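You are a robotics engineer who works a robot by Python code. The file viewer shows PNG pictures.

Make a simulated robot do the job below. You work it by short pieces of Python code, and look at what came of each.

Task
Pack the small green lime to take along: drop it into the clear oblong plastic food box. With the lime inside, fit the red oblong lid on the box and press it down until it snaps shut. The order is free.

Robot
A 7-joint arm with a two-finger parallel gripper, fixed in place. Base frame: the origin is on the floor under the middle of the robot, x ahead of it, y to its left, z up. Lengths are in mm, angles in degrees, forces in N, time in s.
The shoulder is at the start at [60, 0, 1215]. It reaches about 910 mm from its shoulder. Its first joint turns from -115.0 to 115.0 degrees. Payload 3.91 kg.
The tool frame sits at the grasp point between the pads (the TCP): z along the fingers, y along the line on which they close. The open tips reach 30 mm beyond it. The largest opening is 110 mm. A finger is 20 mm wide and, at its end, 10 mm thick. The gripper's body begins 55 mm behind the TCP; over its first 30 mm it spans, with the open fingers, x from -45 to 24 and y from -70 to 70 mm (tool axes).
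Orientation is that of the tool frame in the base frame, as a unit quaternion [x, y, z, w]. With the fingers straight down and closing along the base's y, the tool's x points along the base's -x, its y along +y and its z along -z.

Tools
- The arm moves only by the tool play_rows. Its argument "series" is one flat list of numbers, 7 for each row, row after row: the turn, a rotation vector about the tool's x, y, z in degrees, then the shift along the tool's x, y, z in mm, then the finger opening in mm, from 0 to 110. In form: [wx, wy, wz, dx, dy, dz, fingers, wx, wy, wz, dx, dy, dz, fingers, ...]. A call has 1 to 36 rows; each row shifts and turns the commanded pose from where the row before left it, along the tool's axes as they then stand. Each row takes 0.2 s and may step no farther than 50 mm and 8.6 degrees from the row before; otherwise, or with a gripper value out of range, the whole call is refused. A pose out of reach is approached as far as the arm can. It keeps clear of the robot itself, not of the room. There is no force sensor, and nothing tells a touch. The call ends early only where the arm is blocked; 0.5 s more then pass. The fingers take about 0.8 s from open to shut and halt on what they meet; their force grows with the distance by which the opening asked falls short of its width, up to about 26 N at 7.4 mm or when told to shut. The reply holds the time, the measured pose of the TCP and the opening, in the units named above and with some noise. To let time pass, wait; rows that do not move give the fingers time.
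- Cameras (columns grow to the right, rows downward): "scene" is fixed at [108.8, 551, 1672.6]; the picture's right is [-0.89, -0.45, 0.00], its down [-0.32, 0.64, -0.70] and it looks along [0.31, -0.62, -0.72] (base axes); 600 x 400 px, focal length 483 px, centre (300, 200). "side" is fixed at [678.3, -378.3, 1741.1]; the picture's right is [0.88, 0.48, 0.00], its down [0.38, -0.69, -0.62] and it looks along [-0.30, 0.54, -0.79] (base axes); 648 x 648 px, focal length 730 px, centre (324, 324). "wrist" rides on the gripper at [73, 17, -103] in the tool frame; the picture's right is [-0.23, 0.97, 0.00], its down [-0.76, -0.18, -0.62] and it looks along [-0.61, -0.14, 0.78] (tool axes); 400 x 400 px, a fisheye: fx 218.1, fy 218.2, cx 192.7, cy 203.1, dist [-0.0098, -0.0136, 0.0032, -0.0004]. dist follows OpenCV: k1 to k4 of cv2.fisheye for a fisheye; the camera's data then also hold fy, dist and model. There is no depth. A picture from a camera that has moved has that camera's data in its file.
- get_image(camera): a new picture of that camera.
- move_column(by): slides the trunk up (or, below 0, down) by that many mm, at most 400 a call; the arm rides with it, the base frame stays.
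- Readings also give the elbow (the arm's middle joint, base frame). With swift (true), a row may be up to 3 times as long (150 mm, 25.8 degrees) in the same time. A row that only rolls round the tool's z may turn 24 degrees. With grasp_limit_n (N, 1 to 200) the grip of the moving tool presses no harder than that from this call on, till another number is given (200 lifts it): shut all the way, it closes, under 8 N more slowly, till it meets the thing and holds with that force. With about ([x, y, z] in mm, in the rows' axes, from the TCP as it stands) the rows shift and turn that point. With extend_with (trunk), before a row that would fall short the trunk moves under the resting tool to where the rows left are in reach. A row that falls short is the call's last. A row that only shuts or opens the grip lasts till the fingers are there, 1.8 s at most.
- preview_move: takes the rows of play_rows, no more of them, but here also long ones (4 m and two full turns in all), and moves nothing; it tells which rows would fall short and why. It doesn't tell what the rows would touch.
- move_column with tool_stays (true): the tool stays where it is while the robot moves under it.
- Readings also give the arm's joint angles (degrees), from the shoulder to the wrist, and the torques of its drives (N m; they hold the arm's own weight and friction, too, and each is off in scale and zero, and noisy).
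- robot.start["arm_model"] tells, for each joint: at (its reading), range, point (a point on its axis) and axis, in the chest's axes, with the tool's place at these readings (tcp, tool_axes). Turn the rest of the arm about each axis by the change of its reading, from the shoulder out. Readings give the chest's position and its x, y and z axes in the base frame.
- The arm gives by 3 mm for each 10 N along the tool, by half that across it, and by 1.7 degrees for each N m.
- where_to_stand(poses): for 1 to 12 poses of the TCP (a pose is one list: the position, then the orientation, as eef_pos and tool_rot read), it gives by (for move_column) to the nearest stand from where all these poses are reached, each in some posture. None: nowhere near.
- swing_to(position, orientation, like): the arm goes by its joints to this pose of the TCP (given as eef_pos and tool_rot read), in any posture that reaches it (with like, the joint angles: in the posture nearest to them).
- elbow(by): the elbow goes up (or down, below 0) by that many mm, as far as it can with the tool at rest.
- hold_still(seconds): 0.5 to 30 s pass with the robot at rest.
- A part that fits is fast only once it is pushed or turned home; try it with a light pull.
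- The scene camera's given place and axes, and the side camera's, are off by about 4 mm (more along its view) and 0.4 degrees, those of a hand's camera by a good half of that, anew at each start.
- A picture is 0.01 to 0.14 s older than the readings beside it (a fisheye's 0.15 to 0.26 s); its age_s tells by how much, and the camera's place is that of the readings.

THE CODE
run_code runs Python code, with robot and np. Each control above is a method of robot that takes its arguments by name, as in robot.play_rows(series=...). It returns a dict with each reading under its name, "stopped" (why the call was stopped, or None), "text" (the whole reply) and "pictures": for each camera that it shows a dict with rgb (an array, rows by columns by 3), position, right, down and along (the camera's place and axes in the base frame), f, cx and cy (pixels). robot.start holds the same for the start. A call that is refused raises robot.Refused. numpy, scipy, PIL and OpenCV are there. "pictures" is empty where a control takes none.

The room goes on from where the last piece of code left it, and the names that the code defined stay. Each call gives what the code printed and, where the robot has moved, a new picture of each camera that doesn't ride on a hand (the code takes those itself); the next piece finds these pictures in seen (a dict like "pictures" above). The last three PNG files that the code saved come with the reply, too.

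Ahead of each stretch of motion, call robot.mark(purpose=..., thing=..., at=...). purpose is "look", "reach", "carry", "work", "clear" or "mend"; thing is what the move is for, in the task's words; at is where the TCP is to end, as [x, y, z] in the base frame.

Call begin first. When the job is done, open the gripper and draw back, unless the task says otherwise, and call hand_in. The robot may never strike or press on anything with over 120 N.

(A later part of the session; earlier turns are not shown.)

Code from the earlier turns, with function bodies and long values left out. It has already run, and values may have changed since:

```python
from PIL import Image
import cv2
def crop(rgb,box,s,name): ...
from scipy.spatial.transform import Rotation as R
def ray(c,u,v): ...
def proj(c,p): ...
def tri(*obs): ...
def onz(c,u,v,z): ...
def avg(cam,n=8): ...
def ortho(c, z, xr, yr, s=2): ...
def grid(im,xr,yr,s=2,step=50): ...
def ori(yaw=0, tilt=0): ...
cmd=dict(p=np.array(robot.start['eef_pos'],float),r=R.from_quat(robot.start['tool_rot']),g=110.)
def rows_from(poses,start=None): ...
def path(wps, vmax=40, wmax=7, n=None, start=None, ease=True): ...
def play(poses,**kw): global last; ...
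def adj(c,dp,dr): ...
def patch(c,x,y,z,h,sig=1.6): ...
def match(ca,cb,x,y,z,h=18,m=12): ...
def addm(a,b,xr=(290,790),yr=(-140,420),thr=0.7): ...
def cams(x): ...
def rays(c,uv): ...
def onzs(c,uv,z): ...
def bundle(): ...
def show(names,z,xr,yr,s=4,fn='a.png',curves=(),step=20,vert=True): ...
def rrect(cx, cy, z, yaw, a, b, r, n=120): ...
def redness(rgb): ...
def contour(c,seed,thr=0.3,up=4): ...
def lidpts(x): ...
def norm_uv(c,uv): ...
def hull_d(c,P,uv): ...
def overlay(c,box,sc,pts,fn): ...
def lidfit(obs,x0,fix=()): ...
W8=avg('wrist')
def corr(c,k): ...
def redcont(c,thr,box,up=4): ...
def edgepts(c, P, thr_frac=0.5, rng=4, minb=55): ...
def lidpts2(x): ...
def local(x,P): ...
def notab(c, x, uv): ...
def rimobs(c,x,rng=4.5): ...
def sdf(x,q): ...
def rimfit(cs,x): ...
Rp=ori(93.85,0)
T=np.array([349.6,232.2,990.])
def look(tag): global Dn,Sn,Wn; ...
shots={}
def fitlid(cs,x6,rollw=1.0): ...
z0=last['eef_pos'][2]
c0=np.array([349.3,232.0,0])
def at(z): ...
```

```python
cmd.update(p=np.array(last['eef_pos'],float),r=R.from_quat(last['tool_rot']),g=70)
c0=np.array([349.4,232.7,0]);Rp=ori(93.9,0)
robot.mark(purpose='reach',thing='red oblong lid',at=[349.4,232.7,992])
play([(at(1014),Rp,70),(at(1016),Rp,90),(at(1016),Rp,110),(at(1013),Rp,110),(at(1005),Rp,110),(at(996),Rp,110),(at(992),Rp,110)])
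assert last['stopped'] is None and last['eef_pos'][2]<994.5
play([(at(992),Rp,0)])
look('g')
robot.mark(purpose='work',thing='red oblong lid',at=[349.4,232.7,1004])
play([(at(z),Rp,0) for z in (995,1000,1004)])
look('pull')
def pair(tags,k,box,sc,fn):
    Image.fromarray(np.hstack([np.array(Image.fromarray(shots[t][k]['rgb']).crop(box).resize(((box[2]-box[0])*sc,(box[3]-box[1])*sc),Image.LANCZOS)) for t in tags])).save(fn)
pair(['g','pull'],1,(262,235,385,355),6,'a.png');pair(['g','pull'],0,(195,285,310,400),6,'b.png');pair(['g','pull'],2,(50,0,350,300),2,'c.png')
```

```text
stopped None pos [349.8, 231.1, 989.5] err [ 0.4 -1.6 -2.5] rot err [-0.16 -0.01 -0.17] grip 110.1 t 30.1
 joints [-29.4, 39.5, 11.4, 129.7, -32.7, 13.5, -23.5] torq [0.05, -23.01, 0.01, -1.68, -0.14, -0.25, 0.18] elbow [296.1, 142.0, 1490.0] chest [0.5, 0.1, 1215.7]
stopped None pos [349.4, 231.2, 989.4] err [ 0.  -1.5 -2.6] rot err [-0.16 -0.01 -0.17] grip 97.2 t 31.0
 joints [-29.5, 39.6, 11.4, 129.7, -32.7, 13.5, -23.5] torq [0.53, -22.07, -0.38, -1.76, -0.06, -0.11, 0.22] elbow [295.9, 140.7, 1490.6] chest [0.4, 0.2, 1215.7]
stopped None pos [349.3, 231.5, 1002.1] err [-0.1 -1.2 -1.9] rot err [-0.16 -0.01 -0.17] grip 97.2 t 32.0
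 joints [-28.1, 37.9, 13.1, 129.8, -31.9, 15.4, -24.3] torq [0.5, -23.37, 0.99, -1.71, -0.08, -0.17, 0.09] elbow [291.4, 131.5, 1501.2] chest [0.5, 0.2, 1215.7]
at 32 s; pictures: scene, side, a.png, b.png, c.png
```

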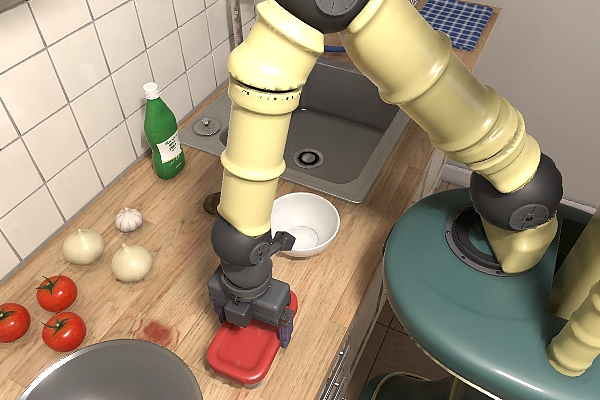

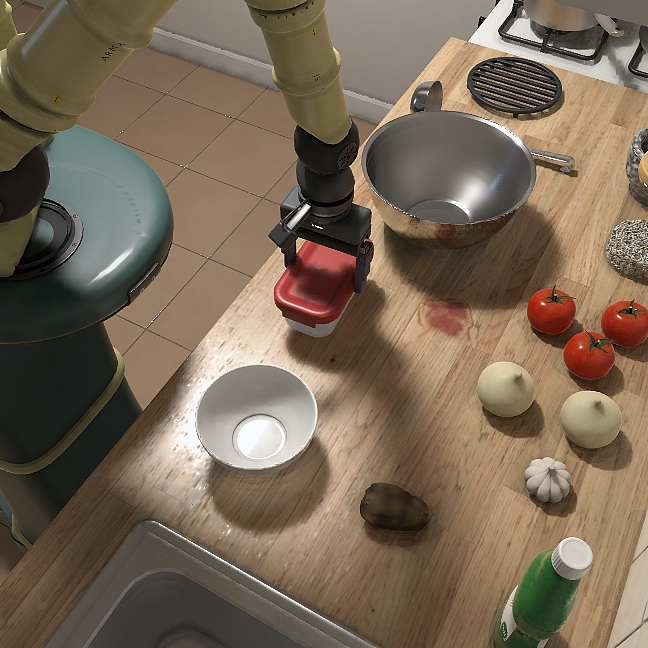

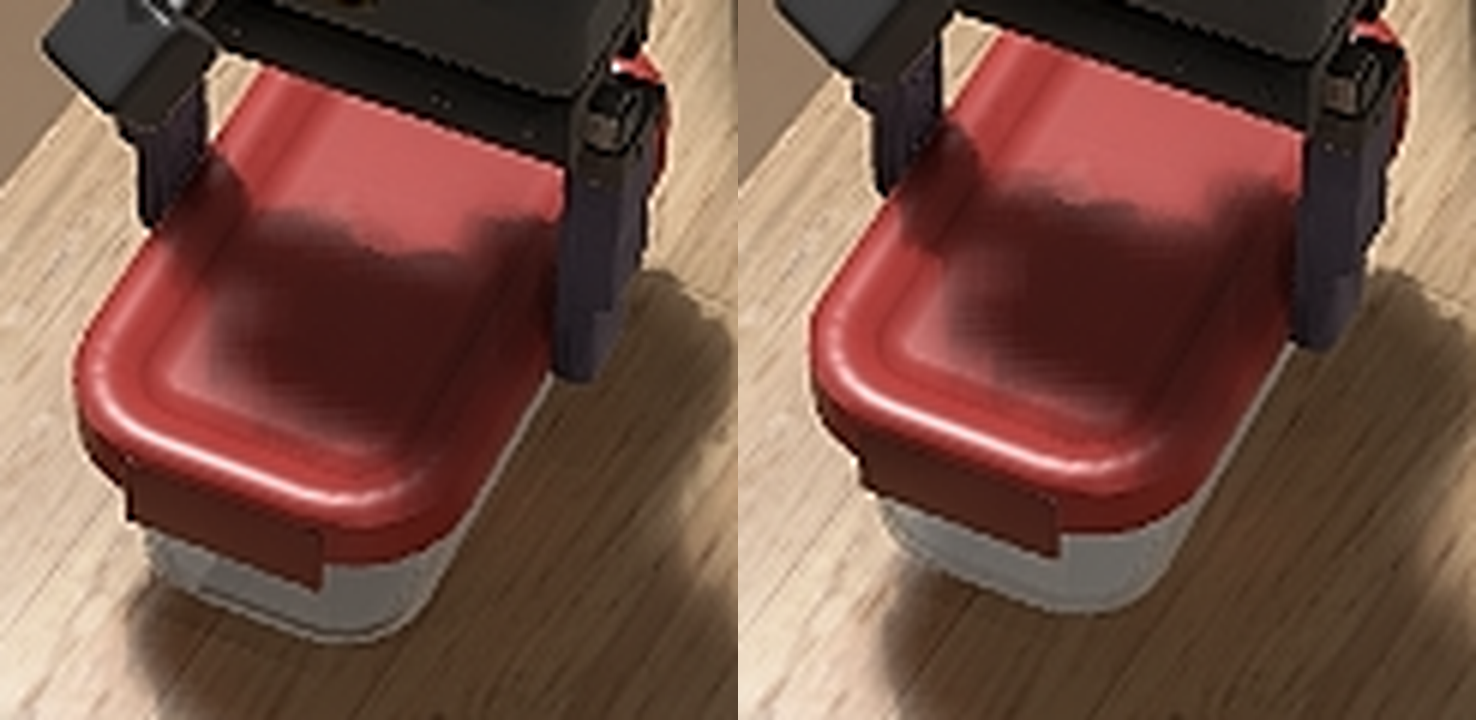

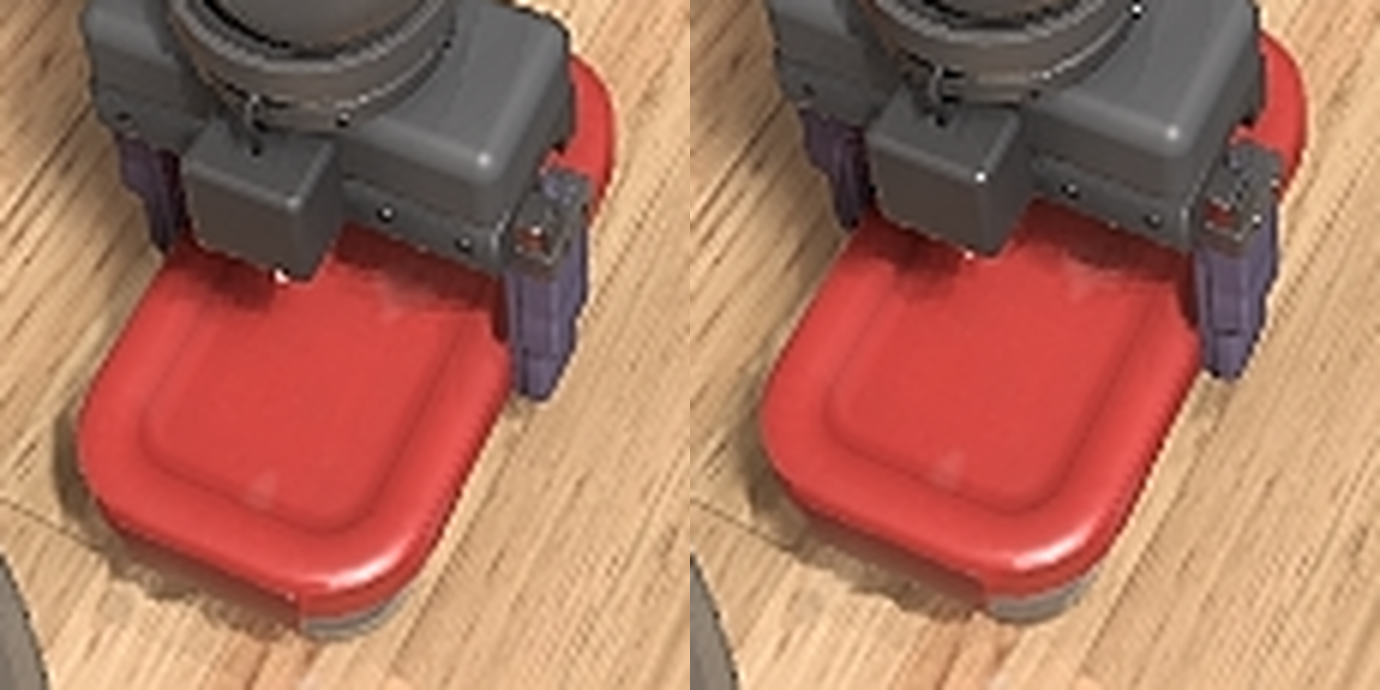

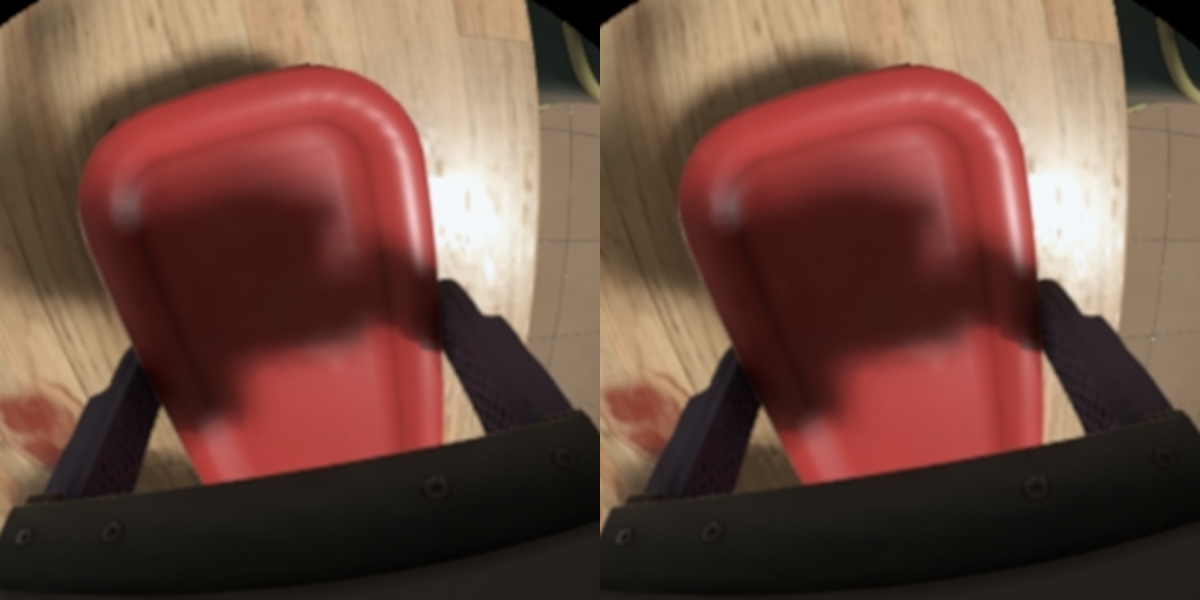

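```python
robot.mark(purpose='carry',thing='clear oblong plastic food box',at=[349.4,232.7,990])
play([(at(z),Rp,0) for z in (999,994.5,991.6)])
robot.mark(purpose='clear',thing='red oblong lid',at=[375,190,1120])
ps=[(at(991.6),Rp,110)]
ps+=path([(at(1035),Rp,110),(np.array([375,190,1120.]),Rp,110)],vmax=36,start=dict(p=at(991.6),r=Rp,g=110))
play(ps)
look('end')
x=fitlid([Sn,Dn,Wn],[349.5,233,977.5,0,0,93.8])
crop(Dn['rgb'],(255,215,395,355),7,'a.png');crop(Sn['rgb'],(190,270,320,400),7,'b.png');crop(Wn['rgb'],(0,0,400,400),2,'c.png')
```

```text
stopped None pos [350.8, 231.2, 989.8] err [ 1.4 -1.5 -1.8] rot err [-0.16 -0.01 -0.17] grip 97.2 t 33.0
 joints [-29.5, 39.5, 11.3, 129.8, -32.7, 13.4, -23.4] torq [0.99, -21.26, 0.33, -1.93, 0.01, -0.24, 0.12] elbow [294.4, 141.8, 1494.3] chest [0.4, 0.2, 1215.7]
stopped None pos [375.1, 189.1, 1117.6] err [ 0.1 -0.9 -2.4] rot err [-0.16 -0.01 -0.17] grip 110.1 t 35.0
 joints [-6.8, 22.7, 29.2, 127.5, -19.7, 34.1, -43.1] torq [0.3, -16.46, 0.57, -3.51, -0.11, -0.07, 0.16] elbow [234.7, 38.8, 1559.7] chest [0.4, 0.0, 1215.7]
lid [349.15 232.23 977.25   0.05   0.4   94.04] 0.37
at 35 s; pictures: scene, side, a.png, b.png, c.png
```

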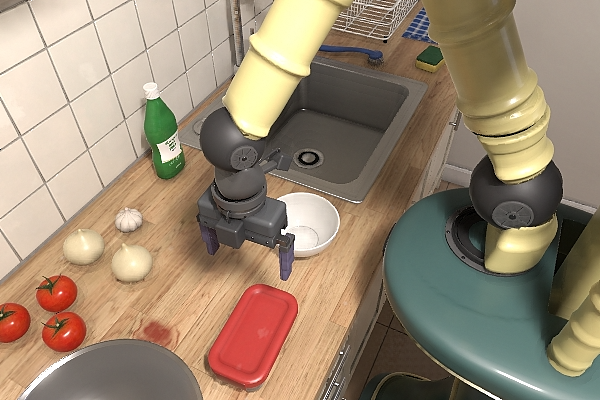

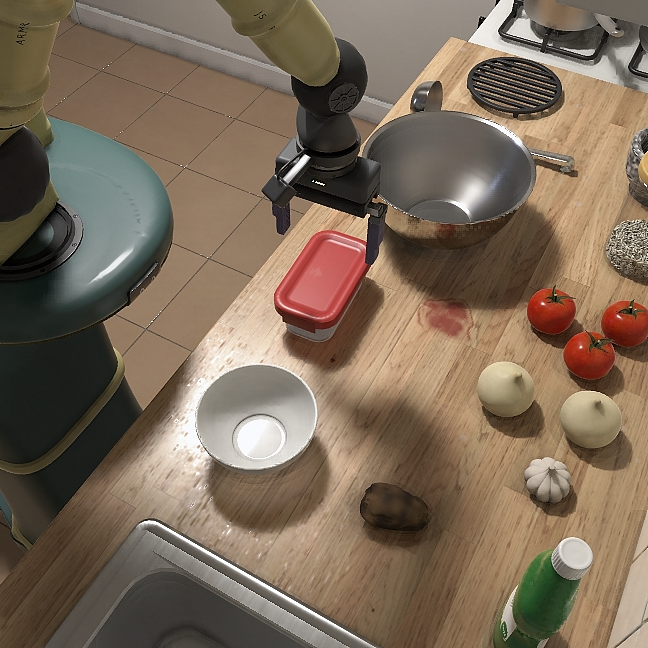

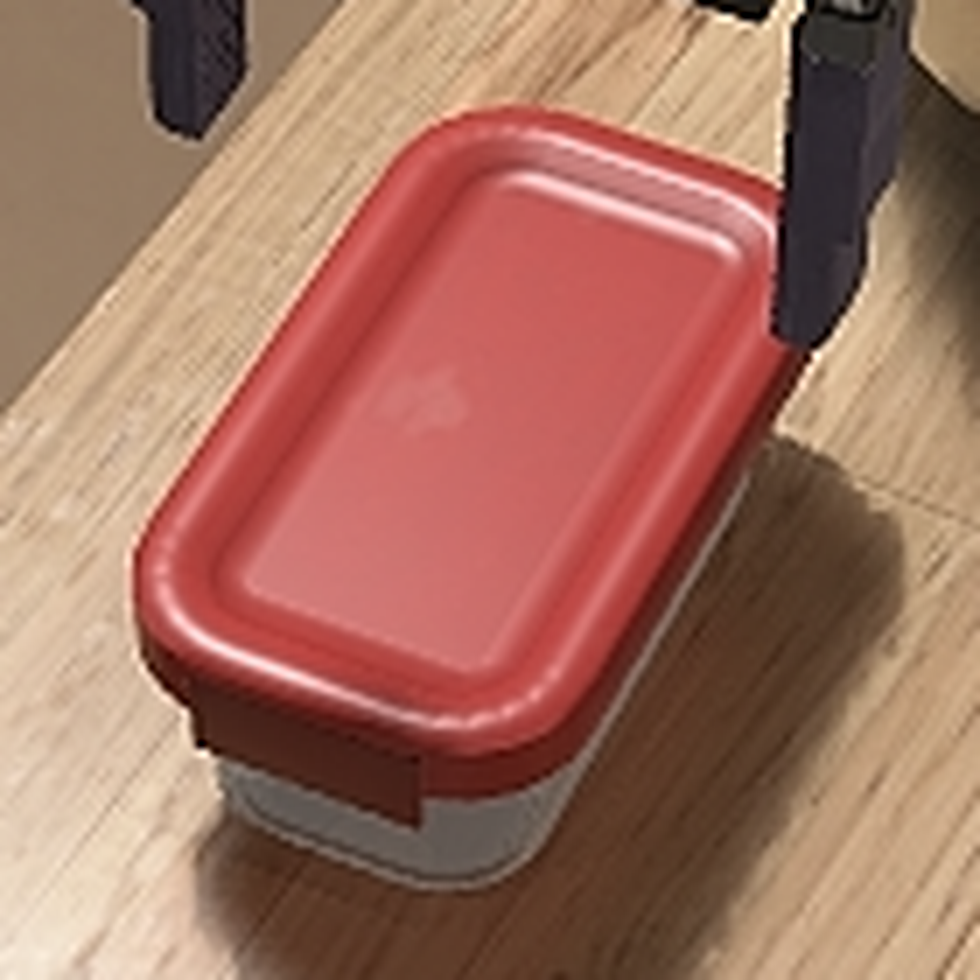

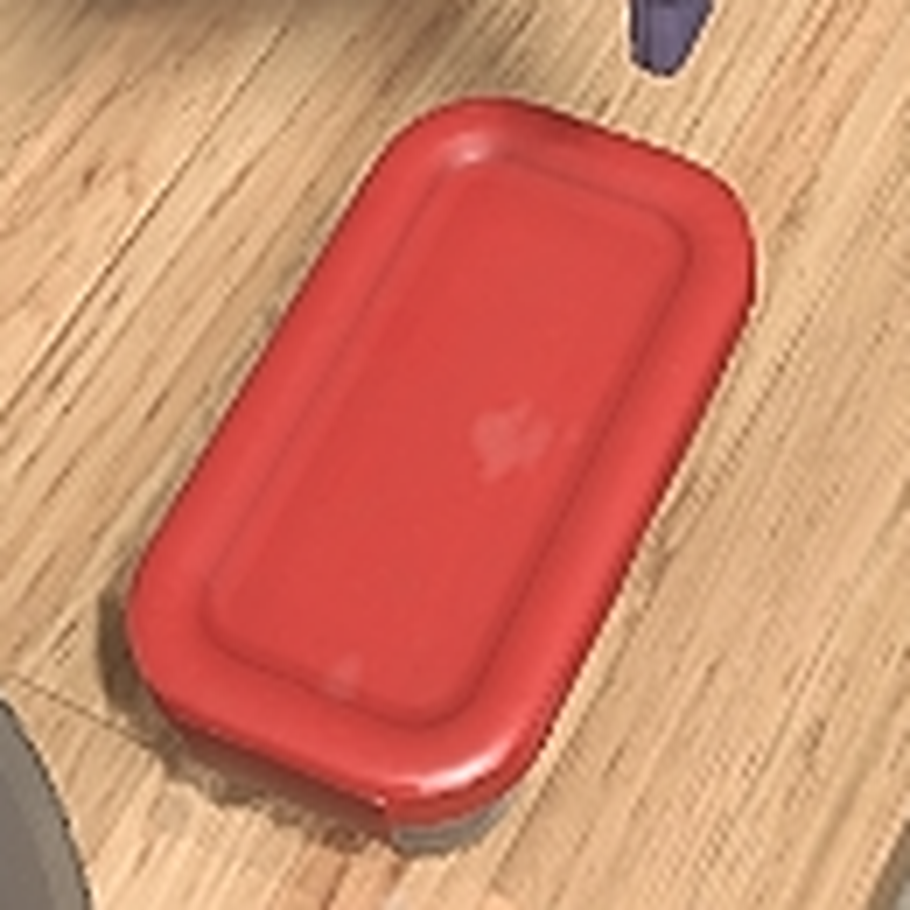

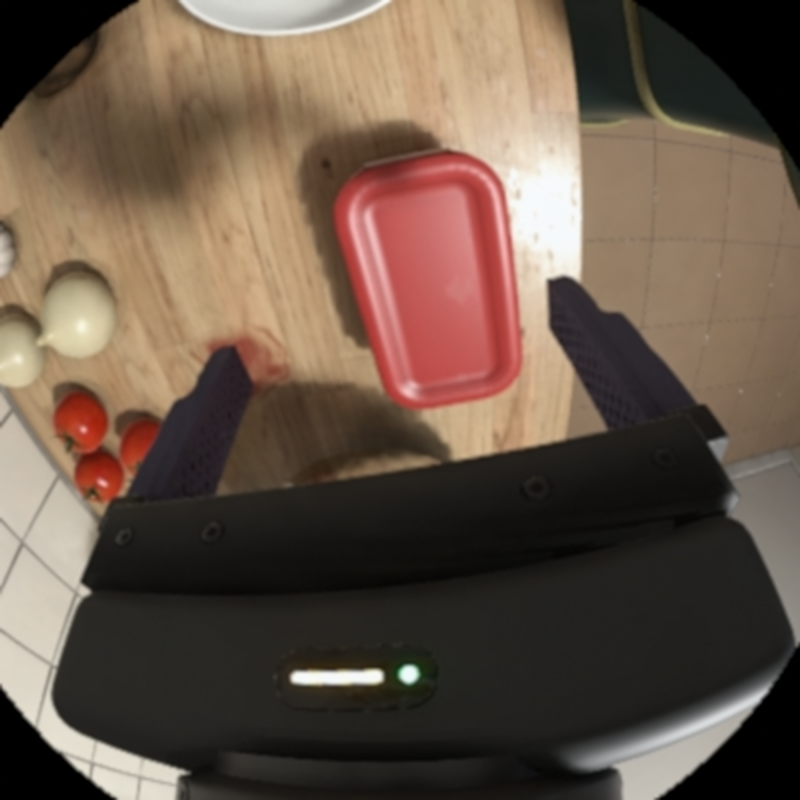

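Request:
hand_in()

```text
Handed in.
```

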